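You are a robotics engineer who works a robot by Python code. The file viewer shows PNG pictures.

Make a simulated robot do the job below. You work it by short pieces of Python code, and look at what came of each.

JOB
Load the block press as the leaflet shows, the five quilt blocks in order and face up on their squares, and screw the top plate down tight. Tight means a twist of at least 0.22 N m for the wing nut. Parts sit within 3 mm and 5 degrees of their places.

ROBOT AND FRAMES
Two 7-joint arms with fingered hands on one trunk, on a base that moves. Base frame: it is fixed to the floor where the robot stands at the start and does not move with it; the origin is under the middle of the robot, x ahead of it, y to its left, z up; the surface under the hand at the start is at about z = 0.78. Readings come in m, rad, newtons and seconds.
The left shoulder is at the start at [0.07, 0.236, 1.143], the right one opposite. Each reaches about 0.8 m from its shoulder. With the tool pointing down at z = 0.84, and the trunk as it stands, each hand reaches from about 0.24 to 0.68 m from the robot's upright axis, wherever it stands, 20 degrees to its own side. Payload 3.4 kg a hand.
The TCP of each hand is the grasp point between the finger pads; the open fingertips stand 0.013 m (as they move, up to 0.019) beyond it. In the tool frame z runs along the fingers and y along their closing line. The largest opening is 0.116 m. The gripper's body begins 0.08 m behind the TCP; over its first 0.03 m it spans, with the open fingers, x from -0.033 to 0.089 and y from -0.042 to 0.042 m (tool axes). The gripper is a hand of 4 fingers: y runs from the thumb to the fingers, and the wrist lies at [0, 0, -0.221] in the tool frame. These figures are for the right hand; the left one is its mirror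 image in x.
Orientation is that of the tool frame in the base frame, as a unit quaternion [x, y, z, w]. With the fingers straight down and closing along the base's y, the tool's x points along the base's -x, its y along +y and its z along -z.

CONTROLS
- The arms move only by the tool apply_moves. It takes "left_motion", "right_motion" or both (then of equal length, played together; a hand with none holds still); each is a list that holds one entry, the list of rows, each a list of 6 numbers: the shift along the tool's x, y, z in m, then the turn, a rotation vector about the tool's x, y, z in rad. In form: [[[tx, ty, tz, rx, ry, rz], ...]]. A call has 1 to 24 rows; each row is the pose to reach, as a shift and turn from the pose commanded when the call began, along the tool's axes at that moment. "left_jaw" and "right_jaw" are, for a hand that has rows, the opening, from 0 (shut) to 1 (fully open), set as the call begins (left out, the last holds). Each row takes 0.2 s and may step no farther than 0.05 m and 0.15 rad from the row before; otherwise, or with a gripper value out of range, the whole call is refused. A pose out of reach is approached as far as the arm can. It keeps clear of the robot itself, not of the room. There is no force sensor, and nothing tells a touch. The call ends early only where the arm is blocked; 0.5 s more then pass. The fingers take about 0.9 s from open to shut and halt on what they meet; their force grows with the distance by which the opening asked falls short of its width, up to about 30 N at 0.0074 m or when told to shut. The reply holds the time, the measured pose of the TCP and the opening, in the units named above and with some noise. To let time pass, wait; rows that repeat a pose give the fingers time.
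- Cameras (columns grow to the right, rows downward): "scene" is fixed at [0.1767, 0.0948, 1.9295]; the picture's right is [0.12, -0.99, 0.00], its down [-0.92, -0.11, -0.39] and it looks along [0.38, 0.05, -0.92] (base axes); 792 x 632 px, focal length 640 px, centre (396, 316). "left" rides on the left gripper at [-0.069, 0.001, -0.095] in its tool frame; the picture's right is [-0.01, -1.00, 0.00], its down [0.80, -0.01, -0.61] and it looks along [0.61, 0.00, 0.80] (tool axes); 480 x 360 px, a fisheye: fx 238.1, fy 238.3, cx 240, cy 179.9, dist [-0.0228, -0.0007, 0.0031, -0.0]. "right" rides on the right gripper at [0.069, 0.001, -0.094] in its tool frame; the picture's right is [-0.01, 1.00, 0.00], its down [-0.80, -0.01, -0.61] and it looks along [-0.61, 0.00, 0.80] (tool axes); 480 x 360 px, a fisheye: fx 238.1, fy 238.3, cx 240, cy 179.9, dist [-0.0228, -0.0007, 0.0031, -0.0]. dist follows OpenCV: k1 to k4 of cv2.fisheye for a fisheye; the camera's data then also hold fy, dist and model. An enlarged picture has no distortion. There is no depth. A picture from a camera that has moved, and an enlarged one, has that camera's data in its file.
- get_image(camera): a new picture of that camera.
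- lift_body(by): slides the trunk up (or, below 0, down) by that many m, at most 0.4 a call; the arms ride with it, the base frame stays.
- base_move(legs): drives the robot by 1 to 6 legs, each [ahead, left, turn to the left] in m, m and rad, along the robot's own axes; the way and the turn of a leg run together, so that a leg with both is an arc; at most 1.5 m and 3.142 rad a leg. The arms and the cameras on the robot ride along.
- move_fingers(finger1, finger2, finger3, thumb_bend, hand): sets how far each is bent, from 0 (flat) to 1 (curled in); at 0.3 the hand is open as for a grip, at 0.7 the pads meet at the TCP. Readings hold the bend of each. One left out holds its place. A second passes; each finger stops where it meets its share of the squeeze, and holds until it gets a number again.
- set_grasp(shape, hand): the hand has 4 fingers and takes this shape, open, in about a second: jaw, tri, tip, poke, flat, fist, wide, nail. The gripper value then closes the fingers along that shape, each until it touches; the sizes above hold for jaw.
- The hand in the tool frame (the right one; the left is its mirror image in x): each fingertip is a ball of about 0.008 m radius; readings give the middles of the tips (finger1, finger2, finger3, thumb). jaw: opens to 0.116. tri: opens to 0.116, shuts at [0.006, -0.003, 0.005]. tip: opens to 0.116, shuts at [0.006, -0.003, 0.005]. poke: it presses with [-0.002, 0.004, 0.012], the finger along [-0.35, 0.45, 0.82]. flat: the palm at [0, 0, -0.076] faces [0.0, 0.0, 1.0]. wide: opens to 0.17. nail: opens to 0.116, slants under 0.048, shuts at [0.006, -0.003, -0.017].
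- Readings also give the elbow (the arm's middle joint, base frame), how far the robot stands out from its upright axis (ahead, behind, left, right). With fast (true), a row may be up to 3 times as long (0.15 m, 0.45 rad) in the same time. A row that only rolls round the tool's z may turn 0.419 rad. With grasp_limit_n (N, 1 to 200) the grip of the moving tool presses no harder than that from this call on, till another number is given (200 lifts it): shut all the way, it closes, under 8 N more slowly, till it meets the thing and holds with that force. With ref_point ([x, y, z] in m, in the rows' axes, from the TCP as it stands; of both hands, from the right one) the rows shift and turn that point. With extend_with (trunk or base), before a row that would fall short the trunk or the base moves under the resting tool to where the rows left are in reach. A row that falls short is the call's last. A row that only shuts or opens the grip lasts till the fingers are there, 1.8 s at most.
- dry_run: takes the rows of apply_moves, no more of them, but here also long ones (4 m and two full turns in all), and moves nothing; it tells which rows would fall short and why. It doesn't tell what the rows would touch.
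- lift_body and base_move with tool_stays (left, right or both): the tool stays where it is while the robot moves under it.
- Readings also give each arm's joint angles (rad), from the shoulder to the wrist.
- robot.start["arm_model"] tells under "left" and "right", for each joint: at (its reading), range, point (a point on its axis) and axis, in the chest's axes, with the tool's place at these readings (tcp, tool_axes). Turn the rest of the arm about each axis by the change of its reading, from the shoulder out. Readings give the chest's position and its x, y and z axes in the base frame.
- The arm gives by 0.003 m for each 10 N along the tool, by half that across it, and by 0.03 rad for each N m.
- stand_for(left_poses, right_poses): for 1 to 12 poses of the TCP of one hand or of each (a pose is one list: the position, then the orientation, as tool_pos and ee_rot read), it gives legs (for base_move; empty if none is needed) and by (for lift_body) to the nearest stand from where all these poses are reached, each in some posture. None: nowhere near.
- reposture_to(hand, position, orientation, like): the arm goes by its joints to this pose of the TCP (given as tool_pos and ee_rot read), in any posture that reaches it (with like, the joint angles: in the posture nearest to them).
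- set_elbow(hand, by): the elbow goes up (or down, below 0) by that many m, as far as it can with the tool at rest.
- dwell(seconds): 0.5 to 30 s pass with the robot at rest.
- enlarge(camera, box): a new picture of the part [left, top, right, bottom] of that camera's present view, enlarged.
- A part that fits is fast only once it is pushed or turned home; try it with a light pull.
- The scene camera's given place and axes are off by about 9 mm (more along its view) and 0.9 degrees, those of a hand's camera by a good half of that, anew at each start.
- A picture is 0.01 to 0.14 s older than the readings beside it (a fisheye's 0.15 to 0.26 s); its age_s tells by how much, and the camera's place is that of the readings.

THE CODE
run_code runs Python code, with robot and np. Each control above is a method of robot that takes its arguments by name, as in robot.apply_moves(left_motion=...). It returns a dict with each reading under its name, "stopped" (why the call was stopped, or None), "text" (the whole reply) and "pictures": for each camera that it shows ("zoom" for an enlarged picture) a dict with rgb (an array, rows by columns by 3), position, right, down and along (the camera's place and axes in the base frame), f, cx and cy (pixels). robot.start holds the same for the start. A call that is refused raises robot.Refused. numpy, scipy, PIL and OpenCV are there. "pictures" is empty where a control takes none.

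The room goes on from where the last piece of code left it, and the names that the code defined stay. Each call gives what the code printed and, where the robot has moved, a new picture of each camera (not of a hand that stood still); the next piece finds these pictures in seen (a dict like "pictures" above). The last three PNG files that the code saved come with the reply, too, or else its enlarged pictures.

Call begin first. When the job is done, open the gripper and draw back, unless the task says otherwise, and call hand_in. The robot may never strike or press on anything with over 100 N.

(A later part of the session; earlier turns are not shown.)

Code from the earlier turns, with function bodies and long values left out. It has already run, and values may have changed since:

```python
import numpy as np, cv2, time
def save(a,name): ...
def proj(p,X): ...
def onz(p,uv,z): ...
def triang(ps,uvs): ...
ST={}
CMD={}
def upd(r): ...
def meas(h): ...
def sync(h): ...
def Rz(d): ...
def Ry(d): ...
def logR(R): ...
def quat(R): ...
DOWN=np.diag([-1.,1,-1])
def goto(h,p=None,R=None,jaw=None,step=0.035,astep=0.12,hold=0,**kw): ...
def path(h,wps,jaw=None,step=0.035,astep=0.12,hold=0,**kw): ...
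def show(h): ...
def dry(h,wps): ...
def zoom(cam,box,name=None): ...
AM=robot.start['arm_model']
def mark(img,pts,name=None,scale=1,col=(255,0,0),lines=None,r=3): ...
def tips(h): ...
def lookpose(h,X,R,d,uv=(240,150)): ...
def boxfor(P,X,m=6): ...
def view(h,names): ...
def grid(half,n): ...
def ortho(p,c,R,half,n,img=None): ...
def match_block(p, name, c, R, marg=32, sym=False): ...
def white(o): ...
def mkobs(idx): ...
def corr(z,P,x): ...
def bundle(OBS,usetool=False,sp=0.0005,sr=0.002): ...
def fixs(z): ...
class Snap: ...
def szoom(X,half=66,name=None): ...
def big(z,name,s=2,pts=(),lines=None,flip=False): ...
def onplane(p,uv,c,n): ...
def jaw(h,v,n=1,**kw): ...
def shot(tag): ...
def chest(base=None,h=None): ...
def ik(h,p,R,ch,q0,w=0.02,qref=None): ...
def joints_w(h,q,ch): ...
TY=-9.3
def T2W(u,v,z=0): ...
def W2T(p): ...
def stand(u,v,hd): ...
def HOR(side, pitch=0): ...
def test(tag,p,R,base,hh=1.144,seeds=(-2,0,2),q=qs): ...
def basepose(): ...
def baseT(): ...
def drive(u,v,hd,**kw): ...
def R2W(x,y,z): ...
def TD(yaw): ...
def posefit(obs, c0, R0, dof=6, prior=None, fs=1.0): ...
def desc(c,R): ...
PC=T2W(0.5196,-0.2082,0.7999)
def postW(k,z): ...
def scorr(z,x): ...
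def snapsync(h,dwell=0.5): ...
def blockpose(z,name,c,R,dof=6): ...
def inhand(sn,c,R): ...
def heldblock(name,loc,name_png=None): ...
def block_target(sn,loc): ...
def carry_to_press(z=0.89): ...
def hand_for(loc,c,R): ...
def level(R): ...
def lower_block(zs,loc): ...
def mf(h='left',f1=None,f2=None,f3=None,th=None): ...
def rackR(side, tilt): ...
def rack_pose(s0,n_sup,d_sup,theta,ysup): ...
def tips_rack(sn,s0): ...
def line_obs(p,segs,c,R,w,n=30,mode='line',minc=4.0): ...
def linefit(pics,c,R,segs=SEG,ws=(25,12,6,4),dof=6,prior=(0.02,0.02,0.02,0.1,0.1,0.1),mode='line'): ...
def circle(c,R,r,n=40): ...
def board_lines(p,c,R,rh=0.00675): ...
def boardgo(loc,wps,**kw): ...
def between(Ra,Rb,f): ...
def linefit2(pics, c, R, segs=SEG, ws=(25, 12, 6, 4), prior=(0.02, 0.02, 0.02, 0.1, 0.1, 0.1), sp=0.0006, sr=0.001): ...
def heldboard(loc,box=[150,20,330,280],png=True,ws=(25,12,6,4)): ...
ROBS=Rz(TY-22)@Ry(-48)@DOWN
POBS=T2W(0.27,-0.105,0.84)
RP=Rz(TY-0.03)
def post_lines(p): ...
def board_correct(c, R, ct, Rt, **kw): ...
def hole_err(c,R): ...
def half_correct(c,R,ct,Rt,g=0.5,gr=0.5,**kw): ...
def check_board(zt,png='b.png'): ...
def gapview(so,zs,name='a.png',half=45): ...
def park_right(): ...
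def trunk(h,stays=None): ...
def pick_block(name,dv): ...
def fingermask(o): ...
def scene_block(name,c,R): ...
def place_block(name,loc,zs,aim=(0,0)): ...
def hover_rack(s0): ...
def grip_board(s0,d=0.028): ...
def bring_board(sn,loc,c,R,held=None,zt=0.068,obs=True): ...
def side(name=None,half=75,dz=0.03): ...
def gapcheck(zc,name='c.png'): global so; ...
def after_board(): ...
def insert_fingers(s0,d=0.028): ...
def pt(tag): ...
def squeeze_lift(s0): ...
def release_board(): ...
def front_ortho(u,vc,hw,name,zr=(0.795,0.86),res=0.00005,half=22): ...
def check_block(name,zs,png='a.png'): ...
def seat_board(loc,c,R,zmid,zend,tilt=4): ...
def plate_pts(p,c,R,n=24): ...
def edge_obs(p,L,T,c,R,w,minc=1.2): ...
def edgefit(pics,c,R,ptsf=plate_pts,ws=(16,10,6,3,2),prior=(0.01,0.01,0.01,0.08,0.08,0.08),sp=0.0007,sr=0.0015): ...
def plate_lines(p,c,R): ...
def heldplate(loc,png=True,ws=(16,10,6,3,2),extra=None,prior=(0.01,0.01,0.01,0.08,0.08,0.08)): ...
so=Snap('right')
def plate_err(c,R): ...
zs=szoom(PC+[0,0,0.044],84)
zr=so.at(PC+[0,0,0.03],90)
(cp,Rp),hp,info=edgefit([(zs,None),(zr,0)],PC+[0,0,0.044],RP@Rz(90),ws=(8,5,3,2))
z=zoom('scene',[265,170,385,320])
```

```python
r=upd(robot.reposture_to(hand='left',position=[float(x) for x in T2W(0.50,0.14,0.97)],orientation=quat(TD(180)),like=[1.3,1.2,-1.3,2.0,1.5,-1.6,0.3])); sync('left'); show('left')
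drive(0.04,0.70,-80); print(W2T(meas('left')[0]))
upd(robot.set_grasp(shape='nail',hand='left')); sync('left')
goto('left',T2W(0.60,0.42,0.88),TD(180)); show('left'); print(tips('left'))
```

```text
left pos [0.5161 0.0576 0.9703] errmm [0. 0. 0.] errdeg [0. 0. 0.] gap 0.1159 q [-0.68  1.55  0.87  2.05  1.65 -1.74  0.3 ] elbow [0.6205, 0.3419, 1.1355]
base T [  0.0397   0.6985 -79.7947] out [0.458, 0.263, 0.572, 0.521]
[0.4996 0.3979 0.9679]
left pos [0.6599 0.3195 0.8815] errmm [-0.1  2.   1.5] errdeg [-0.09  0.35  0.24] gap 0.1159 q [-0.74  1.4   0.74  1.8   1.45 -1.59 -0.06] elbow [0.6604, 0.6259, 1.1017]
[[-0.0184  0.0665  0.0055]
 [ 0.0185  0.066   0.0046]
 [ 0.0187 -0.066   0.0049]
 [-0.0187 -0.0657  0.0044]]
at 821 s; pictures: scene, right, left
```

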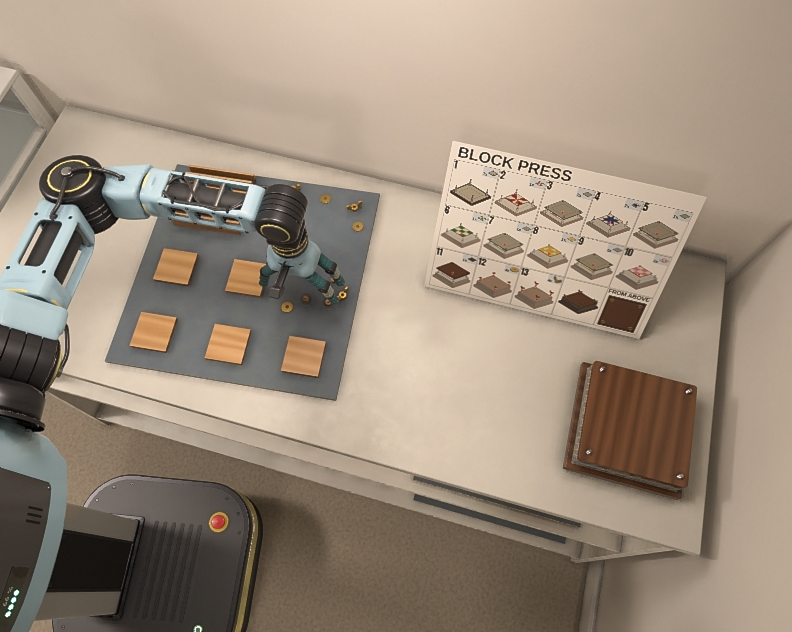

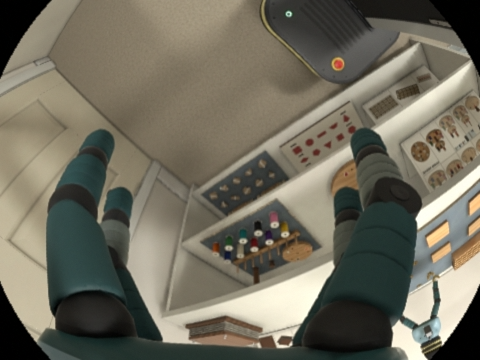

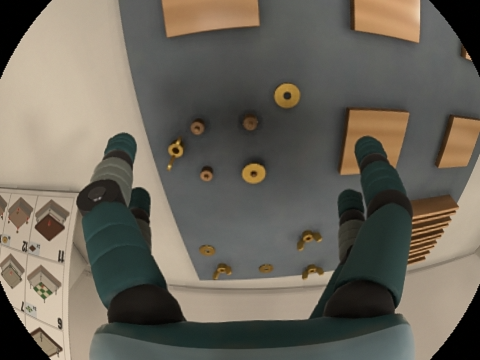

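```python
N4=T2W(0.634,0.361,0.795); W4=T2W(0.579,0.454,0.788); W3=T2W(0.657,0.431,0.797)
V=[]
def view(tag,parts,half=22):
    sn=Snap('left'); zz=[sn.at(X,half) for X in parts]; V.append((tag,sn,zz)); return zz
a=view('a',[N4,W4,W3])
goto('left',T2W(0.63,0.38,0.85),TD(180)); b=view('b',[N4,W4,W3],30); show('left')
goto('left',T2W(0.63,0.39,0.85),TD(100)); c_=view('c',[N4,W4,W3],30); show('left')
print(a[0]['rgb'].shape)
save(np.vstack([np.hstack([z['rgb'] for z in zz]) for zz in (a,b,c_)]),'a.png')
```

```text
left pos [0.6861 0.2734 0.8517] errmm [3.  0.2 1.7] errdeg [ 0.11 -0.01  0.35] gap 0.1159 q [-0.83  1.7   0.56  1.53  1.67 -1.3  -0.14] elbow [0.657, 0.5686, 1.1524]
left pos [0.6851 0.2814 0.8512] errmm [ 0.4 -1.7  1.2] errdeg [0.24 0.08 0.11] gap 0.1159 q [-0.76  1.65  0.52  1.56  1.63 -1.33 -1.54] elbow [0.661, 0.5793, 1.1434]
(480, 480, 3)
at 827 s; pictures: scene, left, a.png
```

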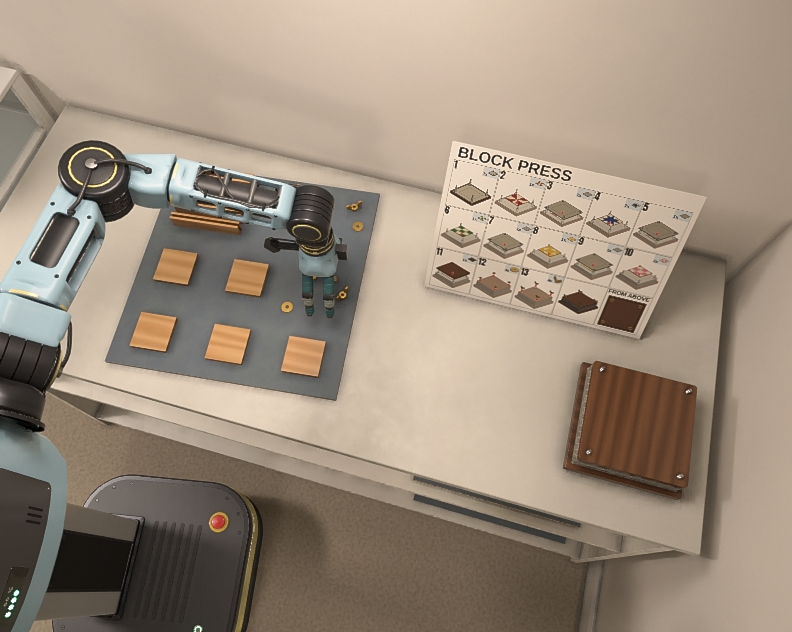

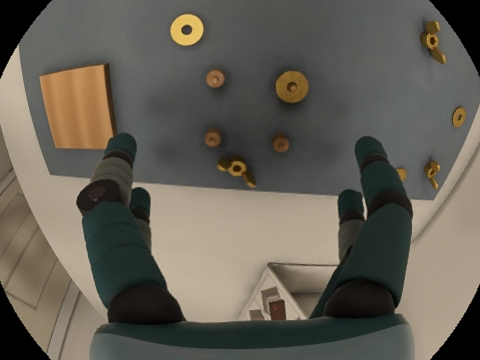

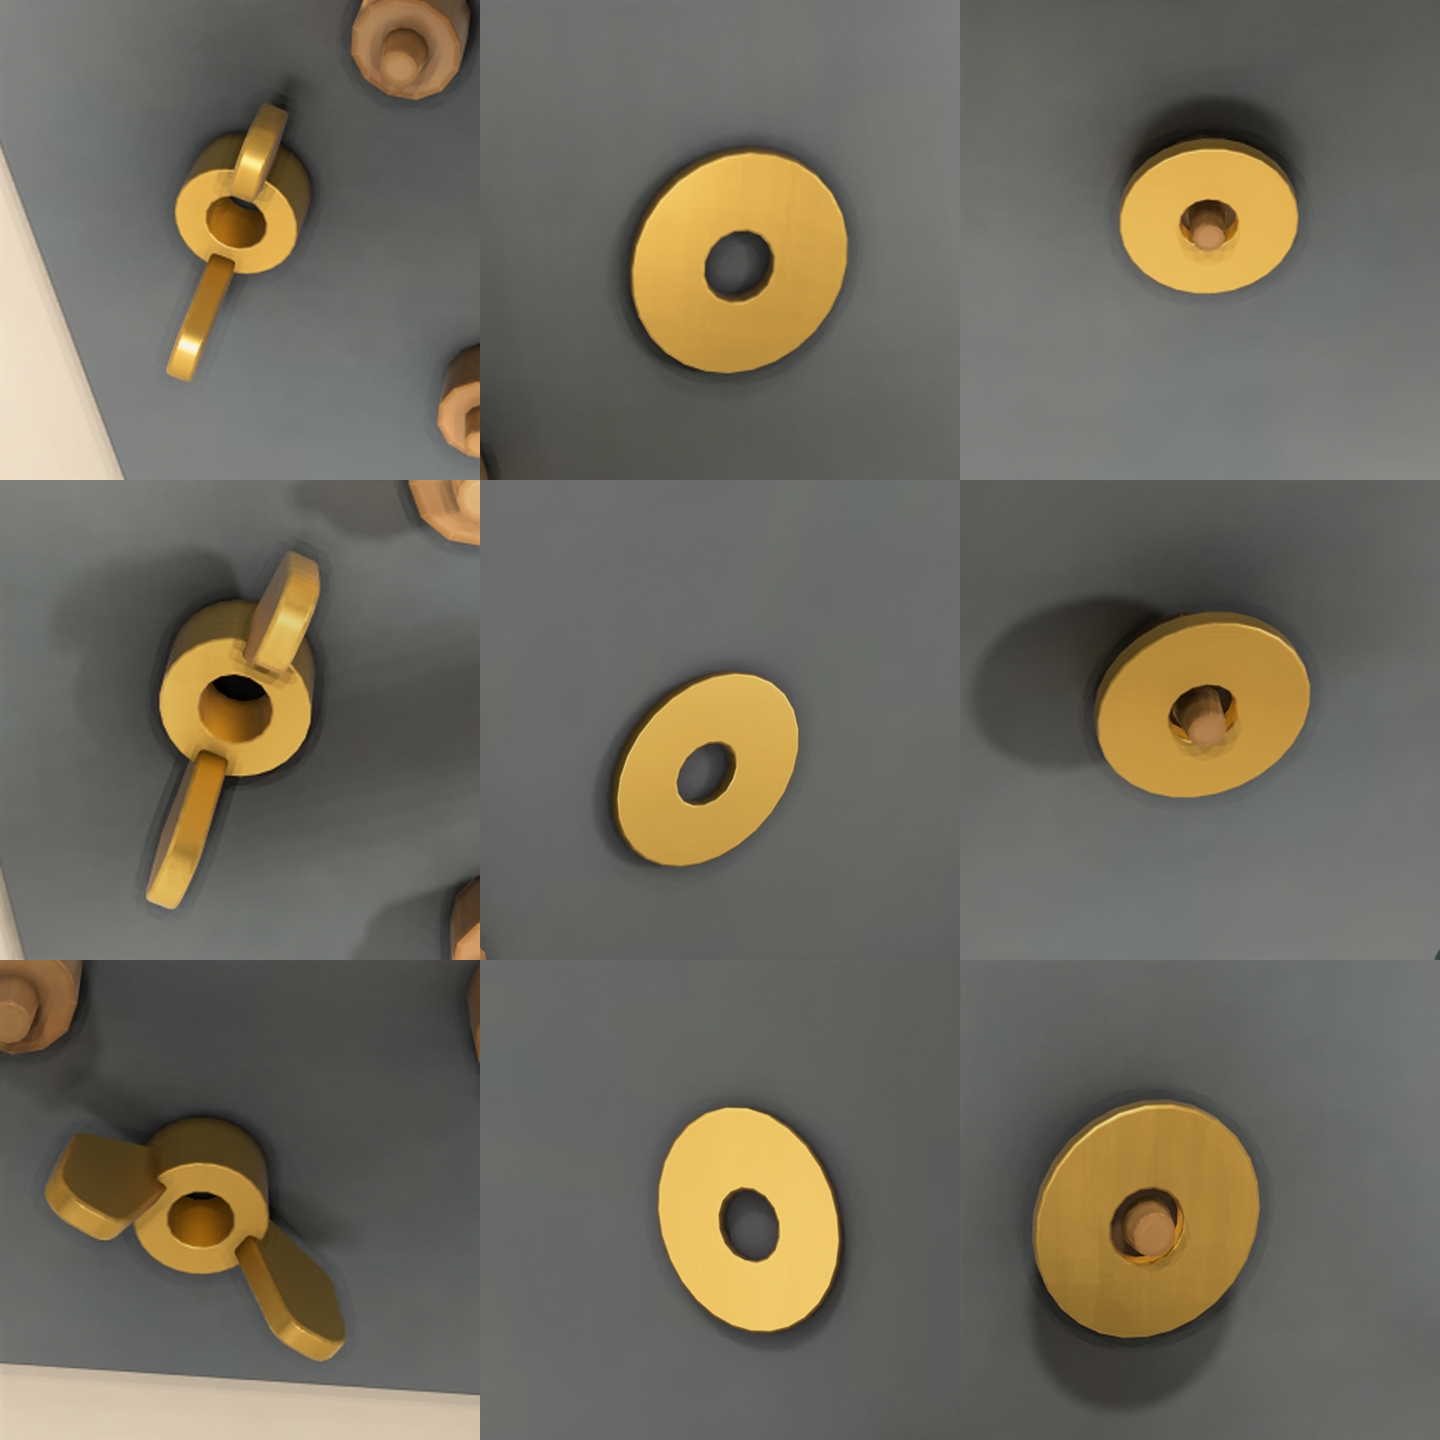

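```python
code='''
def ring(r,z,a0=0,a1=2*np.pi,n=24):
    a=np.linspace(a0,a1,n,endpoint=False)+(a1-a0)/n/2
    return np.c_[r*np.cos(a),r*np.sin(a),z+0*a],np.c_[-np.sin(a),np.cos(a),0*a]
WG=dict(ro=0.011,ri=0.0035,t=0.002)
def washer_pts(p,c,R):
    cam=(p['position']-c)@R; a=np.arctan2(cam[1],cam[0]); h=np.pi/2
    L=[ring(WG['ro'],0,a+h,a+3*h,24),ring(WG['ro'],-WG['t'],a-h,a+h,24),ring(WG['ri'],0,a-h,a+h,12)]
    return np.vstack([l[0] for l in L]),np.vstack([l[1] for l in L])
def washer_lines(p,c,R):
    return [proj(p,circle(c,R,WG['ro'])),proj(p,circle(c-R[:,2]*WG['t'],R,WG['ro'])),proj(p,circle(c,R,WG['ri']))]
def brass(img):
    hsv=cv2.cvtColor(np.ascontiguousarray(img),cv2.COLOR_RGB2HSV)
    return (hsv[...,0]>=15)&(hsv[...,0]<=30)&(hsv[...,1]>110)&(hsv[...,2]>40)
def blob(z,near=None):
    m=cv2.morphologyEx(brass(z['rgb']).astype(np.uint8),cv2.MORPH_OPEN,np.ones((3,3),np.uint8))
    cs,_=cv2.findContours(m,cv2.RETR_EXTERNAL,cv2.CHAIN_APPROX_NONE); cs=[k for k in cs if cv2.contourArea(k)>300]
    near=np.array(m.shape[::-1])/2 if near is None else near
    k=min(cs,key=lambda k:np.linalg.norm(k[:,0].mean(0)-near)); M=cv2.moments(k)
    return np.array([M['m10'],M['m01']])/M['m00']+.5,k[:,0]+.5
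'''
open('/workdir/runs/start0/lib9.py','w').write(code); exec(code)
for i,nm in((1,'w4'),(2,'w3')):
    zs=[v[2][i] for v in V]; X,e=triang(zs,[blob(z)[0] for z in zs]); print(nm,W2T(X),np.array(e)*1000)
    for z in zs:
        k=blob(z)[1]; P=onz(z,k,X[2]); cc=P.mean(0); d=np.linalg.norm(P-cc,axis=1); print('  r',np.percentile(d,[5,50,95])*1000,W2T(cc))
# nut points picked by eye: hub top centre, near/far wing tips
zs=[v[2][0] for v in V]
X,e=triang(zs,[(236,221),(235,708-480),(201,1219-960)]); print('nut hubtop',W2T(X),np.array(e)*1000); NT=X
for z,(a_,b_) in zip(zs,[((175,215),(298,228)),((160,220),(311,235)),((135,258),(268,262))]):
    P=onz(z,[a_,b_],X[2]); print(np.linalg.norm(P[0]-P[1])*1000)
```

```text
w4 [0.5798 0.4564 0.7894] [0.64  0.34  0.486]
  r [10.8058 11.0552 11.3654] [0.5795 0.4567 0.7894]
  r [10.5397 11.2809 11.5033] [0.5803 0.4565 0.7894]
  r [10.6578 10.9938 11.2628] [0.58   0.4556 0.7894]
w3 [0.6528 0.4315 0.7987] [0.769  0.3918 0.4685]
  r [10.766  11.3463 11.7408] [0.6522 0.4319 0.7987]
  r [10.8468 11.3946 11.8012] [0.6536 0.4315 0.7987]
  r [10.6944 10.9644 11.3349] [0.6531 0.4308 0.7987]
nut hubtop [0.6301 0.3603 0.7974] [0.8124 0.4838 0.4063]
13.884989518661682
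13.838419021644738
13.544778503471004
at 827 s; pictures: none, as the robot has not moved
```

```python
goto('left',T2W(0.60,0.44,0.86),TD(180))
out=[]
for j in (0.36,0.28,0.19,0.10):
    jaw('left',j,2); sn=Snap('left'); z=sn.zoom([170,100,310,240]); out.append(z)
    print(j,ST['left_finger_gap'],(sn.tips*1000).round(1).ravel(),[ST[k] for k in ST if 'left' in k and 'bend' in k])
save(np.vstack([np.hstack([z['rgb'] for z in out[:2]]),np.hstack([z['rgb'] for z in out[2:]])]),'a.png')
print([k for k in ST])
```

```text
0.36 0.0416 [-19.1  26.5 -15.2  18.8  27.3 -14.8  19.4 -26.8 -15.8 -19.  -26.2 -15. ] [[0.6, 0.6, 0.6, 0.48]]
0.28 0.0319 [-18.4  23.5 -16.7  19.4  23.3 -18.7  19.1 -23.7 -17.6 -19.1 -24.5 -17.4] [[0.62, 0.63, 0.63, 0.48]]
0.19 0.022 [-19.7  18.3 -17.1  19.1  18.9 -17.3  19.4 -18.7 -16.8 -18.8 -19.3 -17. ] [[0.67, 0.67, 0.67, 0.48]]
0.1 0.0114 [-18.8  13.2 -16.8  18.7  14.  -17.   18.9 -14.4 -18.1 -18.9 -13.8 -16.7] [[0.72, 0.72, 0.72, 0.48]]
['stopped', 'clock', 'left_tool_pos', 'left_ee_rot', 'left_finger_gap', 'left_shape', 'left_bend', 'left_fingertips', 'left_joint angles', 'left_elbow', 'right_tool_pos', 'right_ee_rot', 'right_finger_gap', 'right_shape', 'right_bend', 'right_fingertips', 'right_joint angles', 'right_elbow', 'trunk travel left (down, up)', 'robot x, y, heading', 'stands out', 'chest position', 'chest axes', "right joints allow a turn about the tool's z of", "left joints allow a turn about the tool's z of", 'left hand out of reach, approached as far as the arm can']
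at 837 s; pictures: scene, left, a.png
```

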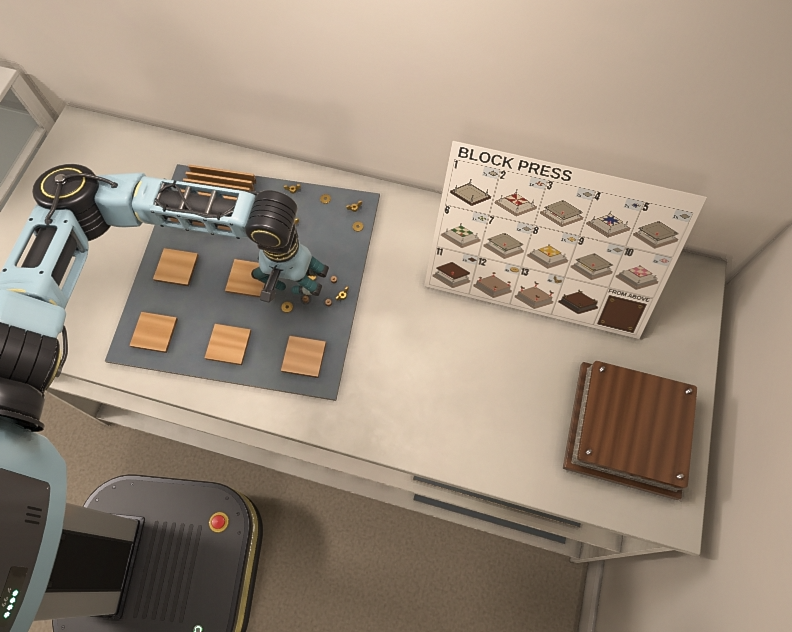

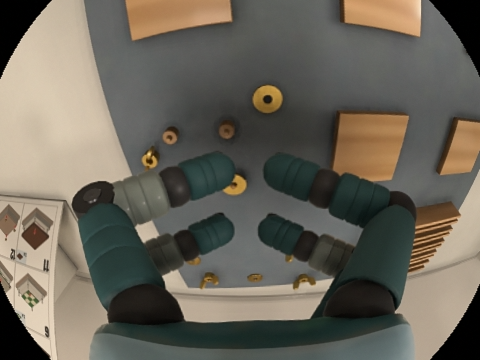

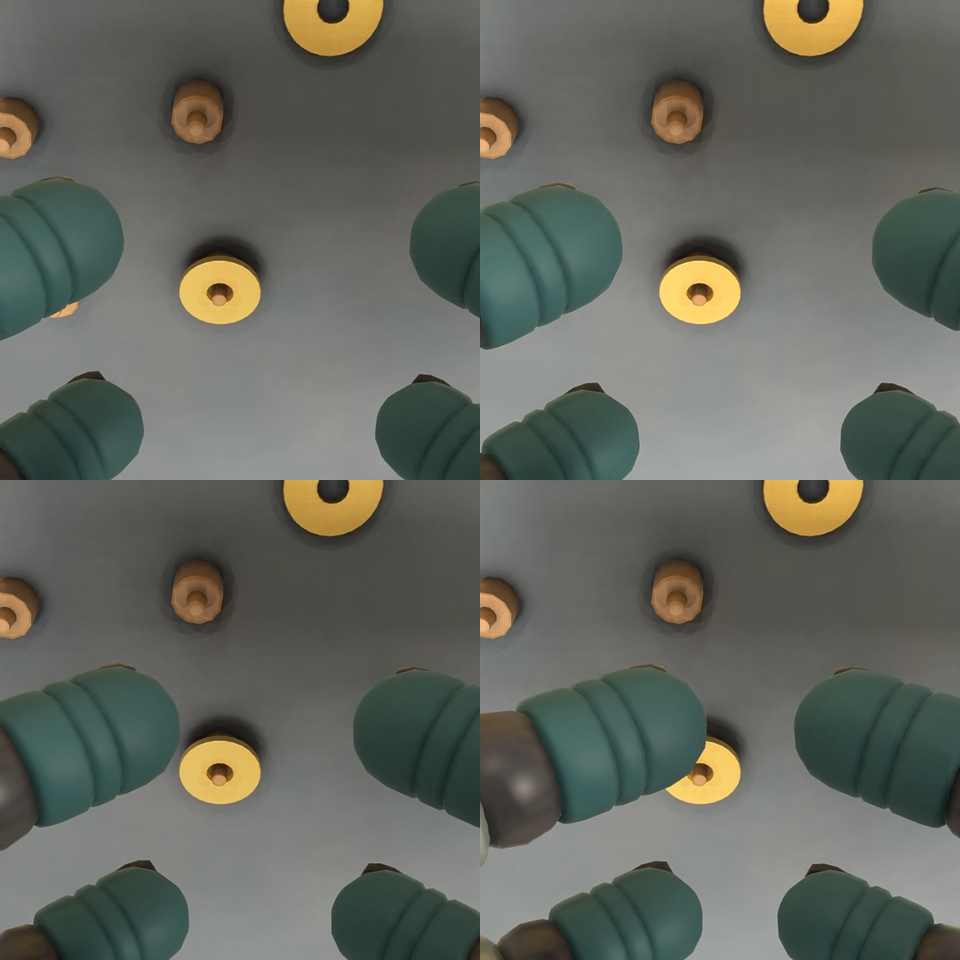

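```python
print(W2T(POBS),W2T(so.F['position']),W2T(so.F['along']),(Rz(-TY)@ROBS).round(3))
show('right'); print(W2T(meas('right')[0]))
sync('right')
print(dry('right',[(T2W(0.10,0.28,1.08),Rz(TY-30)@Ry(-20)@DOWN),(T2W(0.27,0.145,1.013),ROBS)]))
```

```text
[ 0.27  -0.105  0.84 ] [ 0.1692 -0.0698  0.8322] [ 0.9216 -0.3795 -0.0818] [[-0.62   0.375  0.689]
 [ 0.251  0.927 -0.278]
 [-0.743  0.    -0.669]]
right pos [-0.0107  0.349   0.9591] errmm [1.7 2.4 1.9] errdeg [-0.26 -0.01 -0.  ] gap 0.1159 q [ 1.48  1.03 -1.32  2.37 -1.47  1.72  2.21] elbow [-0.2988, 0.4392, 1.1297]
[-0.067   0.3427  0.9591]
every row is in reach
right fingertips at the last pose, as now bent (base frame): [[0.315, 0.16, 0.995], [0.337, 0.147, 1.023], [0.268, 0.035, 1.023], [0.247, 0.047, 0.994]]
at 837 s; pictures: scene
```

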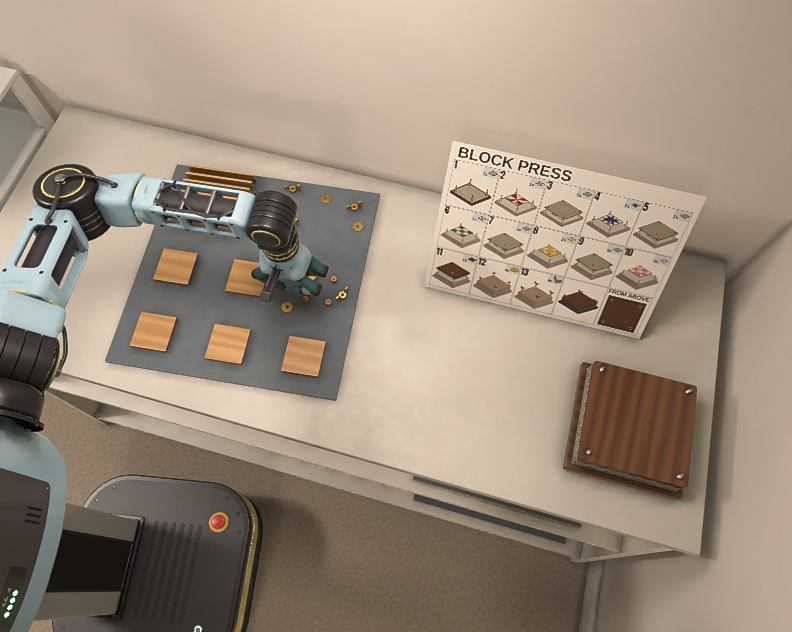

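```python
RI=Rz(22.4)@ROBS
wps=[(R2W(0.40,-0.05,1.02),Rz(TY-30)@Ry(-20)@DOWN),(R2W(0.44,0.15,1.0),RI)]
print(dry('right',wps)); print(W2T(R2W(0.44,0.15,1.0)))
path('right',wps); show('right')
si=Snap('right'); print(W2T(si.F['position']),W2T(si.F['along']))
tgt=si.F['position']+T2W(0.225,0,-0.01)
print(W2T(tgt)); print(dry('left',[(T2W(0.50,0.38,0.95),TD(180)),(tgt,TD(180))]))
```

```text
every row is in reach
right fingertips at the last pose, as now bent (base frame): [[0.309, 0.312, 0.982], [0.334, 0.308, 1.01], [0.313, 0.178, 1.01], [0.289, 0.182, 0.982]]
[0.2654 0.2925 1.    ]
right pos [0.3089 0.2461 0.9986] errmm [-0.2  0.4 -1.4] errdeg [0.09 0.31 0.01] gap 0.1159 q [ 1.32  0.33 -1.28  1.78 -1.76  0.99  1.57] elbow [-0.1452, 0.3488, 1.0783]
[0.1541 0.2953 1.0074] [ 0.9966  0.004  -0.0818]
[0.3791 0.2953 0.9974]
every row is in reach
left fingertips at the last pose, as now bent (base frame): [[0.402, 0.219, 1.015], [0.439, 0.212, 1.015], [0.443, 0.24, 1.016], [0.406, 0.246, 1.015]]
at 840 s; pictures: scene, right
```

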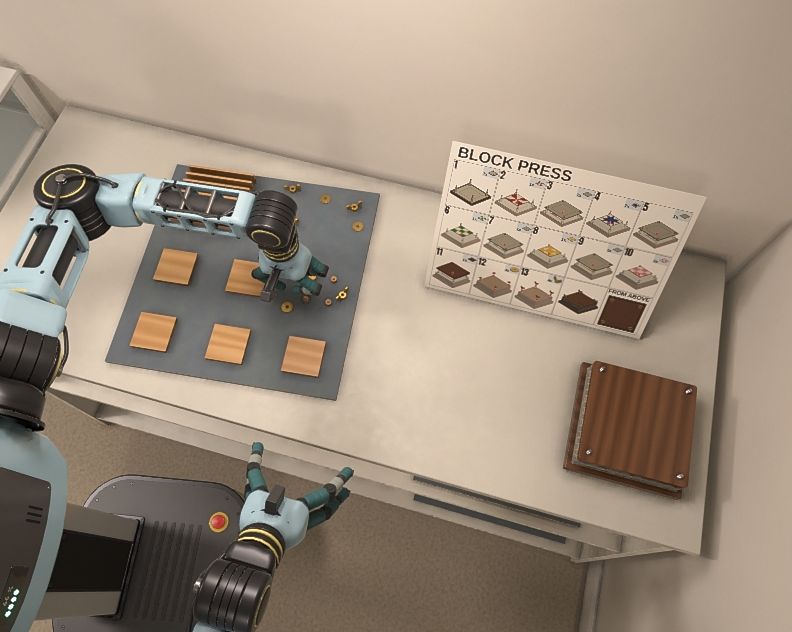

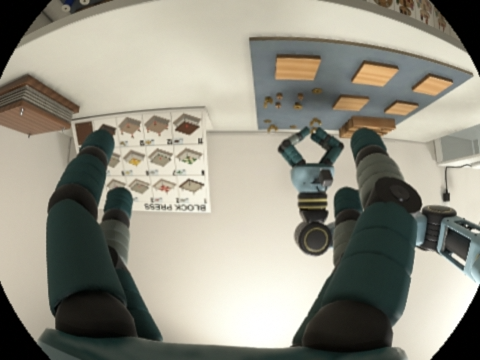

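```python
path('left',[(T2W(0.50,0.38,0.95),TD(180)),(tgt,TD(180))],jaw=0.28); show('left')
def sidefing(name=None,half=45,dz=0.0):
    sl=Snap('left'); X=sl.pt+sl.Rt@[-0.019,0,-0.012+dz]; z=si.at(X,half)
    # picture rectified onto the tool plane x=-0.019 (y to the left, z down), 0.08 mm per px
    yy=-(np.arange(1000)-500+.5)*0.00008; zz=(np.arange(600)+.5)*0.00008-0.036
    Y,Z=np.meshgrid(yy,zz); P=np.stack([np.full_like(Y,-0.019),-Y,Z],-1).reshape(-1,3)@sl.Rt.T+sl.pt
    uv=proj(z,P).reshape(600,1000,2); o=cv2.remap(z['rgb'],(uv[...,0]-.5).astype(np.float32),(uv[...,1]-.5).astype(np.float32),cv2.INTER_CUBIC)
    o=np.clip((o/255.)**0.7*255,0,255).astype(np.uint8)
    for k in range(-30,11,10): r_=int((k/1000+0.036)/0.00008); o[r_,::6]=(255,0,0)
    for k in range(-30,31,10): o[::6,500+int(k/0.08)]=(255,0,0)
    return o,sl
o1,s1=sidefing(); jaw('left',0.17,2); o2,s2=sidefing()
print((s1.tips*1000).round(1),(s2.tips*1000).round(1))
save(np.vstack([o1,o2]),'a.png')
```

```text
left pos [0.4222 0.2284 0.9986] errmm [ 0.4 -1.8  1.2] errdeg [ 0.21 -0.25  0.12] gap 0.0323 q [-0.81  2.21  0.9   1.84  1.97 -1.46  0.55] elbow [0.5991, 0.4801, 1.2466]
[[-17.9  24.3 -17.3]
 [ 19.4  23.8 -17.6]
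 [ 19.3 -23.8 -17.1]
 [-19.  -24.2 -17.1]] [[-19.   17.1 -17.9]
 [ 18.5  18.2 -17.5]
 [ 19.3 -18.1 -18.1]
 [-19.5 -17.7 -17.4]]
at 845 s; pictures: scene, left, a.png
```

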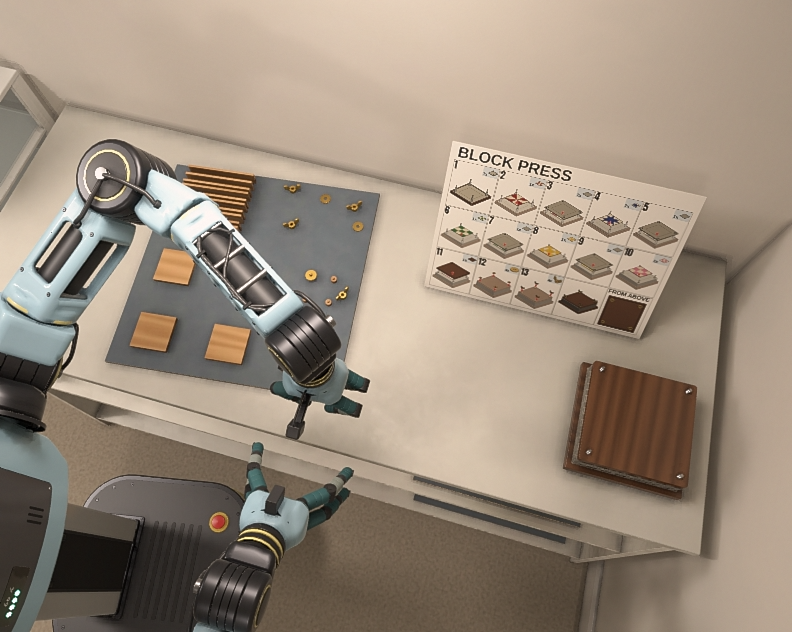

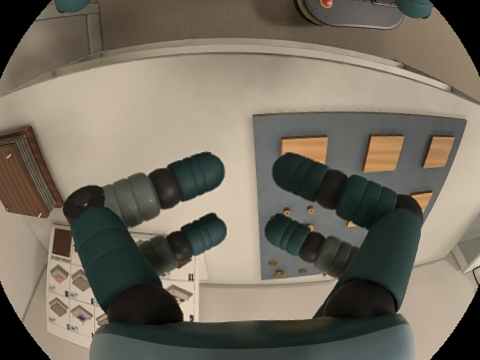

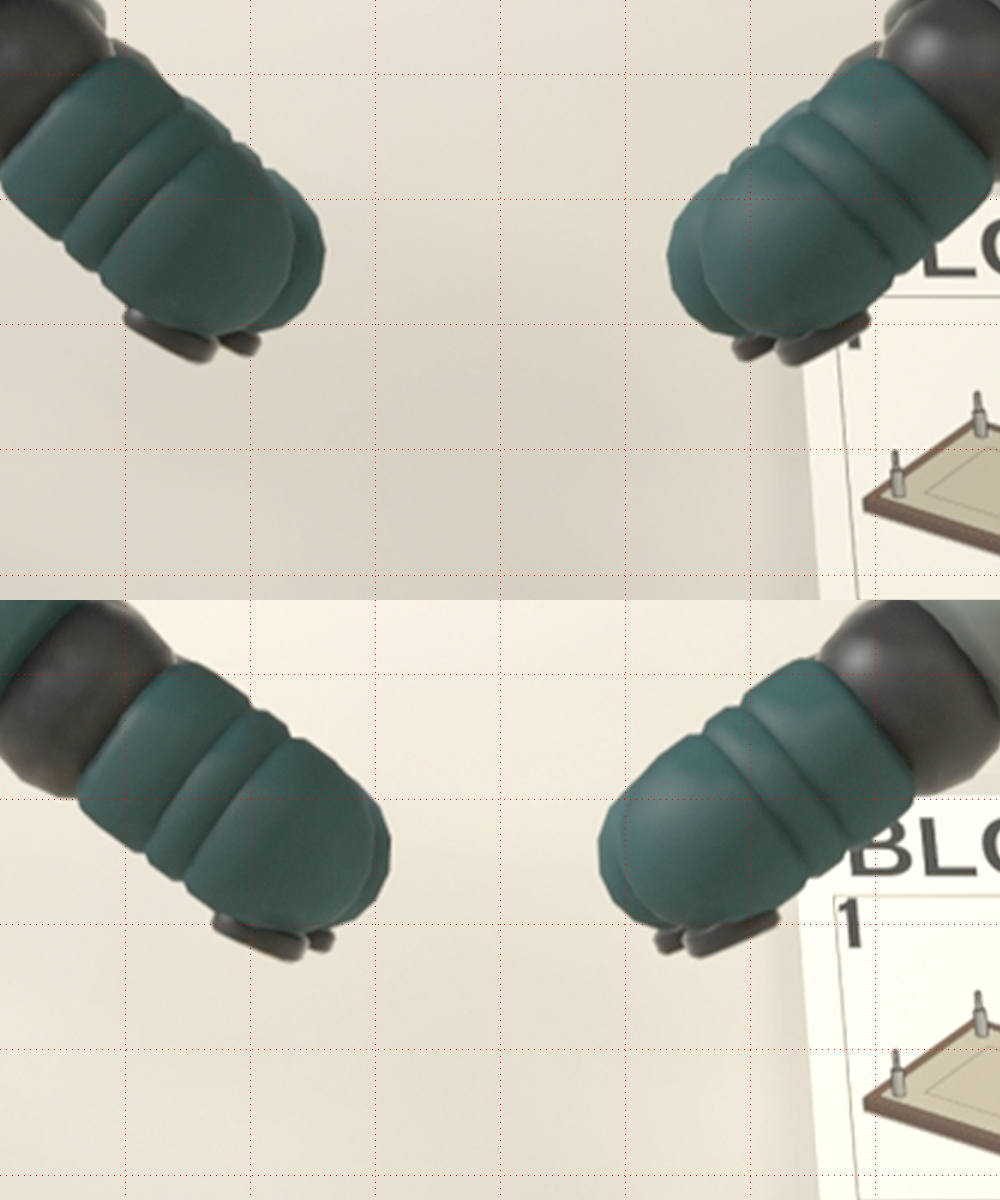

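```python
FLAT=(0.01,0.01,0.01,0.002,0.002,0.0001)
for i,X0 in((1,T2W(0.5798,0.4564,0.790)),(2,T2W(0.6528,0.4315,0.7995))):
  for ro,ri,t in((0.011,0.0035,0.002),(0.011,0.0035,0.0016),(0.011,0.0033,0.0016),(0.011,0.0033,0.002)):
    WG.update(ro=ro,ri=ri,t=t)
    (cw,Rw),hp,info=edgefit([(v[2][i],k) for k,v in enumerate(V)],X0,np.eye(3),washer_pts,ws=(14,8,4,2),prior=FLAT)
    print(ro,ri,t,W2T(cw),info,[round(h[0][2],4) for h in hp])
WG.update(ro=0.011,ri=0.0035,t=0.002)
(cw,Rw),hp,info=edgefit([(v[2][1],k) for k,v in enumerate(V)],T2W(0.5798,0.4564,0.790),np.eye(3),washer_pts,ws=(14,8,4,2),prior=FLAT)
save(np.hstack([mark(v[2][1]['rgb'],[],lines=washer_lines(v[2][1],*h)) for v,h in zip(V,hp)]),'a.png')
z=fixs(zoom('scene',[130,150,400,410])); o,ok=ortho(z,T2W(0.66,0.50,0.792),Rz(TY),0.25,1000)
o=o.copy()
for k in range(0,1000,100): o[k,::4]=255; o[::4,k]=255
save(o,'b.png')
```

```text
0.011 0.0035 0.002 [0.5802 0.4565 0.7886] (0.29, [50, 55, 43], 120, array([-0.1,  0.6, -0.2])) [np.float64(0.7885), np.float64(0.789), np.float64(0.7884)]
0.011 0.0035 0.0016 [0.5803 0.4566 0.7884] (0.29, [51, 48, 42], 116, array([-0. ,  0.6, -0.1])) [np.float64(0.7883), np.float64(0.7886), np.float64(0.7883)]
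0.011 0.0033 0.0016 [0.5803 0.4568 0.7877] (0.28, [33, 37, 38], 92, array([0.1, 0.5, 0.1])) [np.float64(0.7878), np.float64(0.7878), np.float64(0.7875)]
0.011 0.0033 0.002 [0.5803 0.4566 0.7882] (0.33, [39, 42, 35], 95, array([ 0.1,  0.7, -0.3])) [np.float64(0.7879), np.float64(0.7887), np.float64(0.788)]
0.011 0.0035 0.002 [0.6539 0.4315 0.7979] (0.2, [57, 58, 60], 171, array([-0. ,  0.6, -0.3])) [np.float64(0.7976), np.float64(0.7984), np.float64(0.7976)]
0.011 0.0035 0.0016 [0.6534 0.4314 0.7986] (0.35, [57, 58, 60], 154, array([-0.3,  0.7, -0.1])) [np.float64(0.7985), np.float64(0.7992), np.float64(0.7981)]
0.011 0.0033 0.0016 [0.6534 0.4313 0.7987] (0.38, [58, 59, 56], 151, array([-0.3,  0.7, -0.1])) [np.float64(0.7986), np.float64(0.7993), np.float64(0.7982)]
0.011 0.0033 0.002 [0.6539 0.4315 0.7979] (0.22, [54, 58, 48], 140, array([-0.1,  0.6, -0.3])) [np.float64(0.7976), np.float64(0.7984), np.float64(0.7976)]
at 845 s; pictures: a.png, b.png
```

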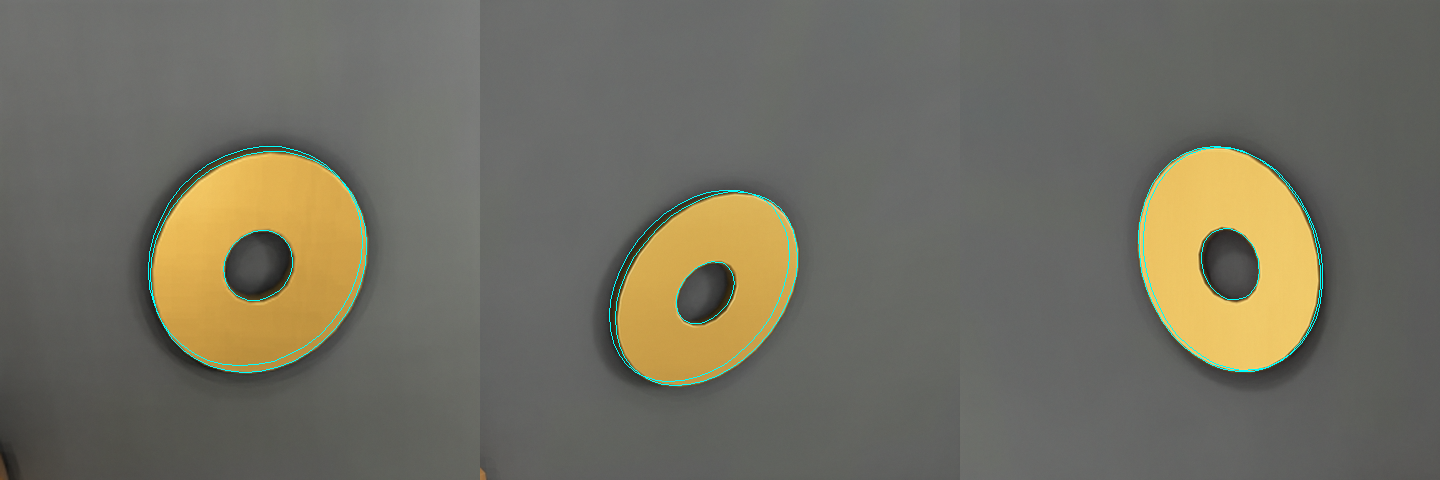

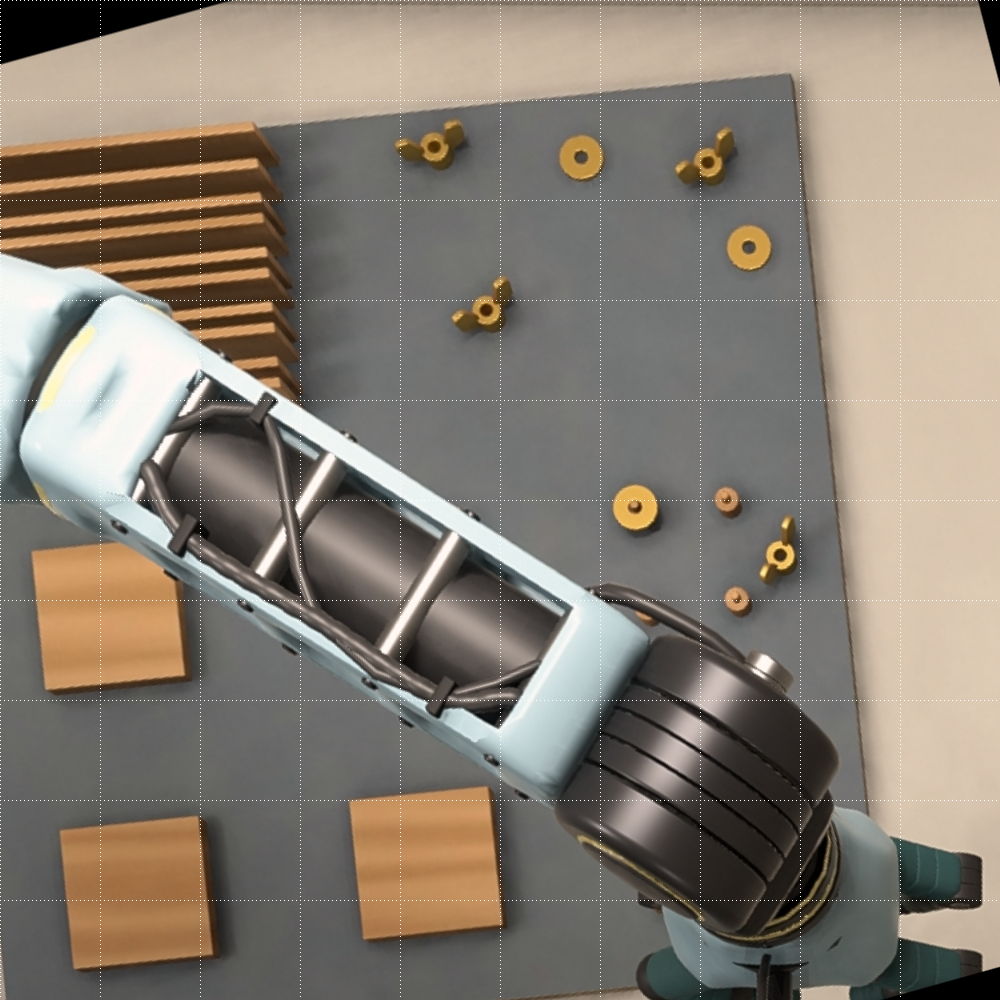

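```python
code='''
FLAT=(0.01,0.01,0.01,0.002,0.002,0.0001)
def see_washer(X0,half=36,useblob=True,name='a.png',ws=(14,8,4,2),R0=np.eye(3),prior=FLAT):
    sn=Snap('left'); z=sn.at(X0,half); X=X0
    if useblob: X=onz(z,blob(z)[0],X0[2]-0.001)[0]+[0,0,0.001]
    (c,R),hp,info=edgefit([(z,None)],X,R0,washer_pts,ws=ws,prior=prior)
    l=sn.Rt.T@(c-sn.pt)
    print('washer T',W2T(c),'in tool',(l*1000).round(2),'n',(sn.Rt.T@R[:,2]).round(3),info[:3])
    if name: big(z,name,1.5,lines=washer_lines(z,c,R))
    return sn,c,l,R
def tool_shift(sn,d,**kw):
    return goto('left',CMD['left'][0]+sn.Rt@np.array(d,float),**kw)
'''
open('/workdir/runs/start0/lib9.py','a').write(code); exec(code)
W4=T2W(0.5802,0.4565,0.7886); Rg=TD(270); GW=np.array([-0.019,0,-0.0097])
path('left',[(T2W(0.50,0.40,0.92),TD(200)),(W4-Rg@GW+[0,0,0.06],Rg),(W4-Rg@GW+[0,0,0.022],Rg)],jaw=0.29); show('left')
sn,cw,l,_=see_washer(W4)
```

```text
left pos [0.6512 0.3746 0.8018] errmm [ 1.8 -0.9  0.9] errdeg [ 0.15 -0.17  0.22] gap 0.0331 q [-0.76  1.1   0.66  1.95  1.2  -1.56  1.47] elbow [0.6401, 0.6808, 1.0387]
washer T [0.5811 0.456  0.7887] in tool [-18.78  -1.48  13.03] n [ 0.003  0.002 -1.   ] (0.27, [58], 53)
at 850 s; pictures: scene, left, a.png
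```

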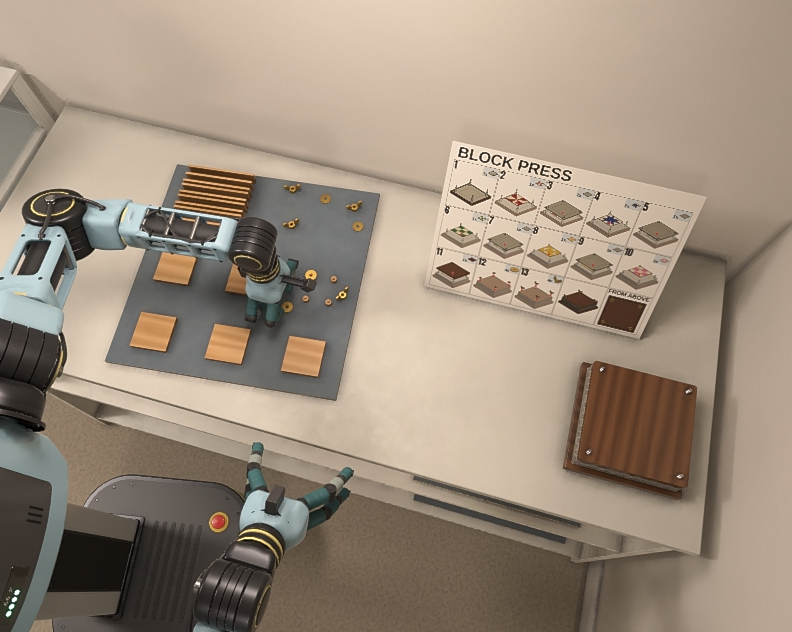

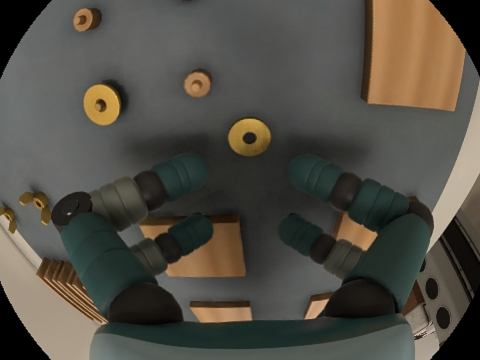

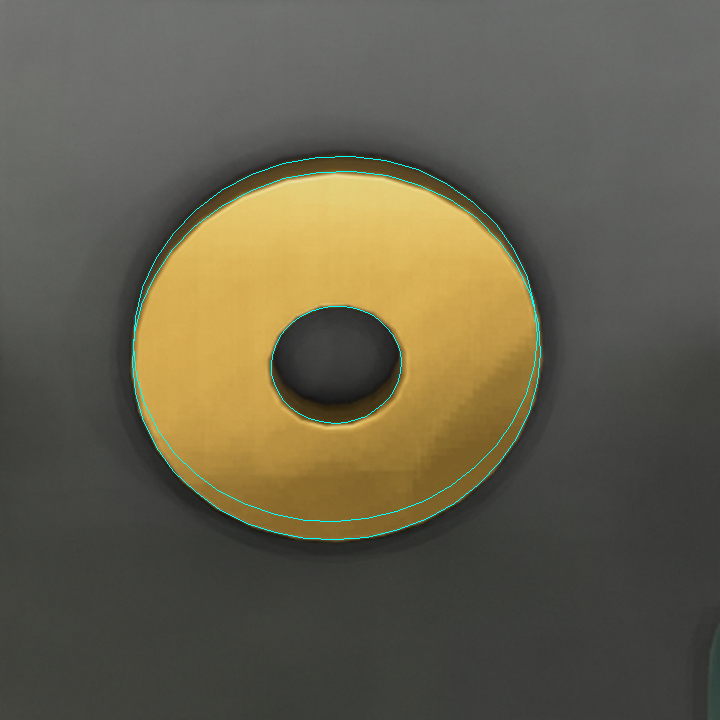

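```python
d=l-GW; tool_shift(sn,[d[0],d[1],d[2]-0.005],step=0.005)
sn,cw,l,_=see_washer(cw,name=None)
d=l-GW; tool_shift(sn,[0.6*d[0],0.6*d[1],d[2]],step=0.002)
sn,cw,l,_=see_washer(cw,half=50); print((sn.tips*1000).round(1)); show('left')
```

```text
washer T [0.5801 0.4561 0.7887] in tool [-18.63  -0.07  -4.37] n [ 0.002  0.001 -1.   ] (0.28, [59], 57)
washer T [0.5799 0.4561 0.7886] in tool [-19.09   0.16  -9.3 ] n [ 0.002  0.    -1.   ] (0.21, [59], 56)
[[-18.8  25.3 -17.3]
 [ 19.3  25.4 -17.4]
 [ 18.9 -23.9 -16.7]
 [-18.6 -25.2 -17.5]]
left pos [0.6479 0.3748 0.7787] errmm [-0.1 -1.4  0.9] errdeg [0.09 0.07 0.06] gap 0.0328 q [-0.75  1.1   0.59  1.93  1.18 -1.49  1.47] elbow [0.6377, 0.6804, 1.0387]
at 853 s; pictures: scene, left, a.png
```

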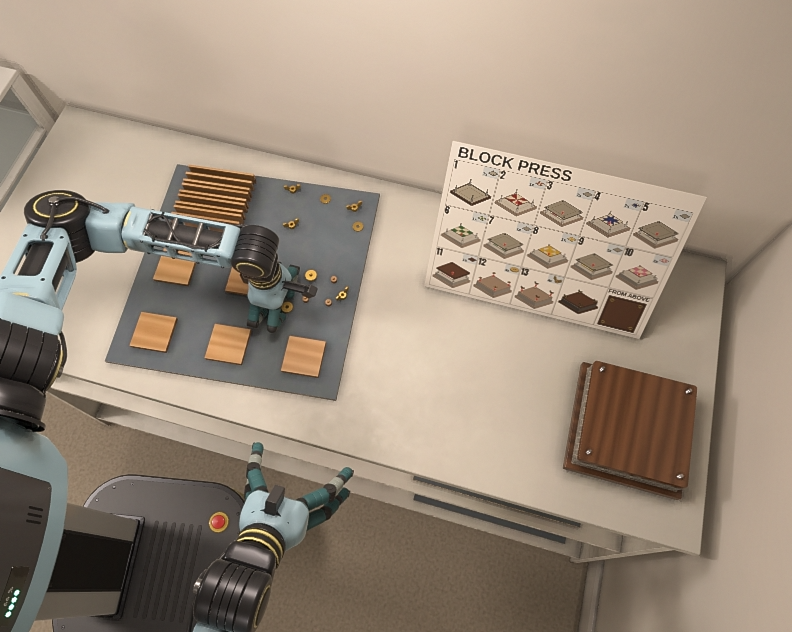

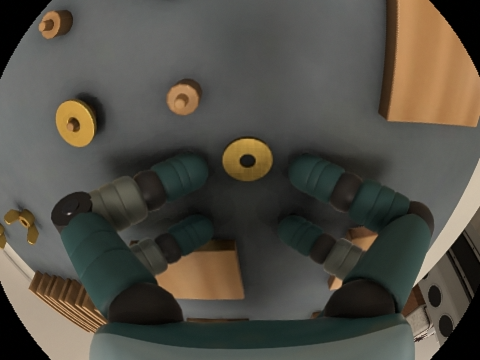

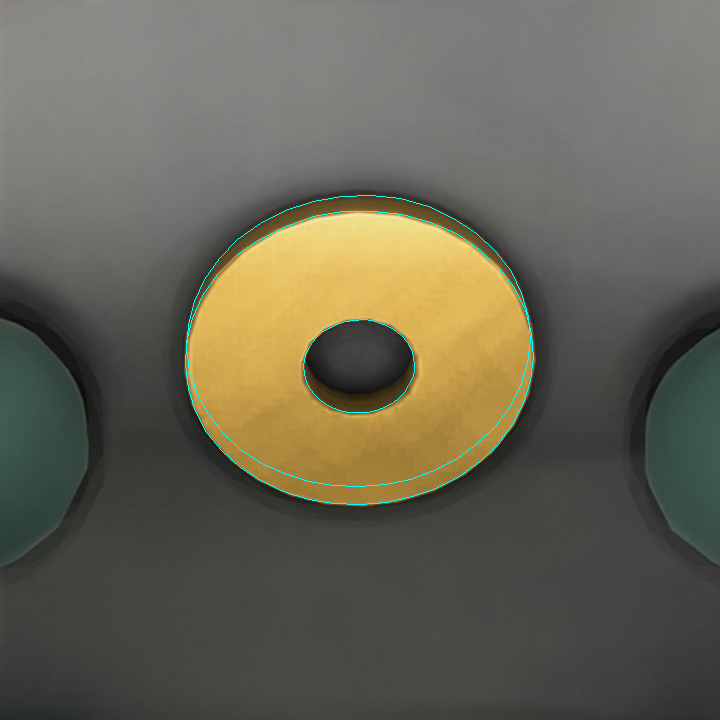

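```python
goto('left',CMD['left'][0]+[0,0,-0.0007])
jaw('left',0.0,1,grasp_limit_n=5); pt('shut'); print(ST['clock'])
upd(robot.dwell(seconds=1.5)); pt('1.5s')
sn=Snap('left'); z=sn.at(cw,50); big(z,'a.png',1.5,lines=washer_lines(z,cw,np.eye(3))); print((sn.tips*1000).round(1),ST['left_finger_gap'])
```

```text
shut [0.72, 0.73, 0.74, 0.48] [ 14.  -18.9  11.  -17.8 -10.2 -18.1 -12.4 -18.3]
854.7
1.5s [0.72, 0.76, 0.76, 0.48] [ 14.  -18.9   5.6 -19.2  -5.8 -18.4 -12.4 -18.3]
[[-18.4  14.  -18.9]
 [ 19.7   5.6 -19.2]
 [ 19.1  -5.8 -18.4]
 [-18.7 -12.4 -18.3]] 0.0069
at 857 s; pictures: scene, left, a.png
```

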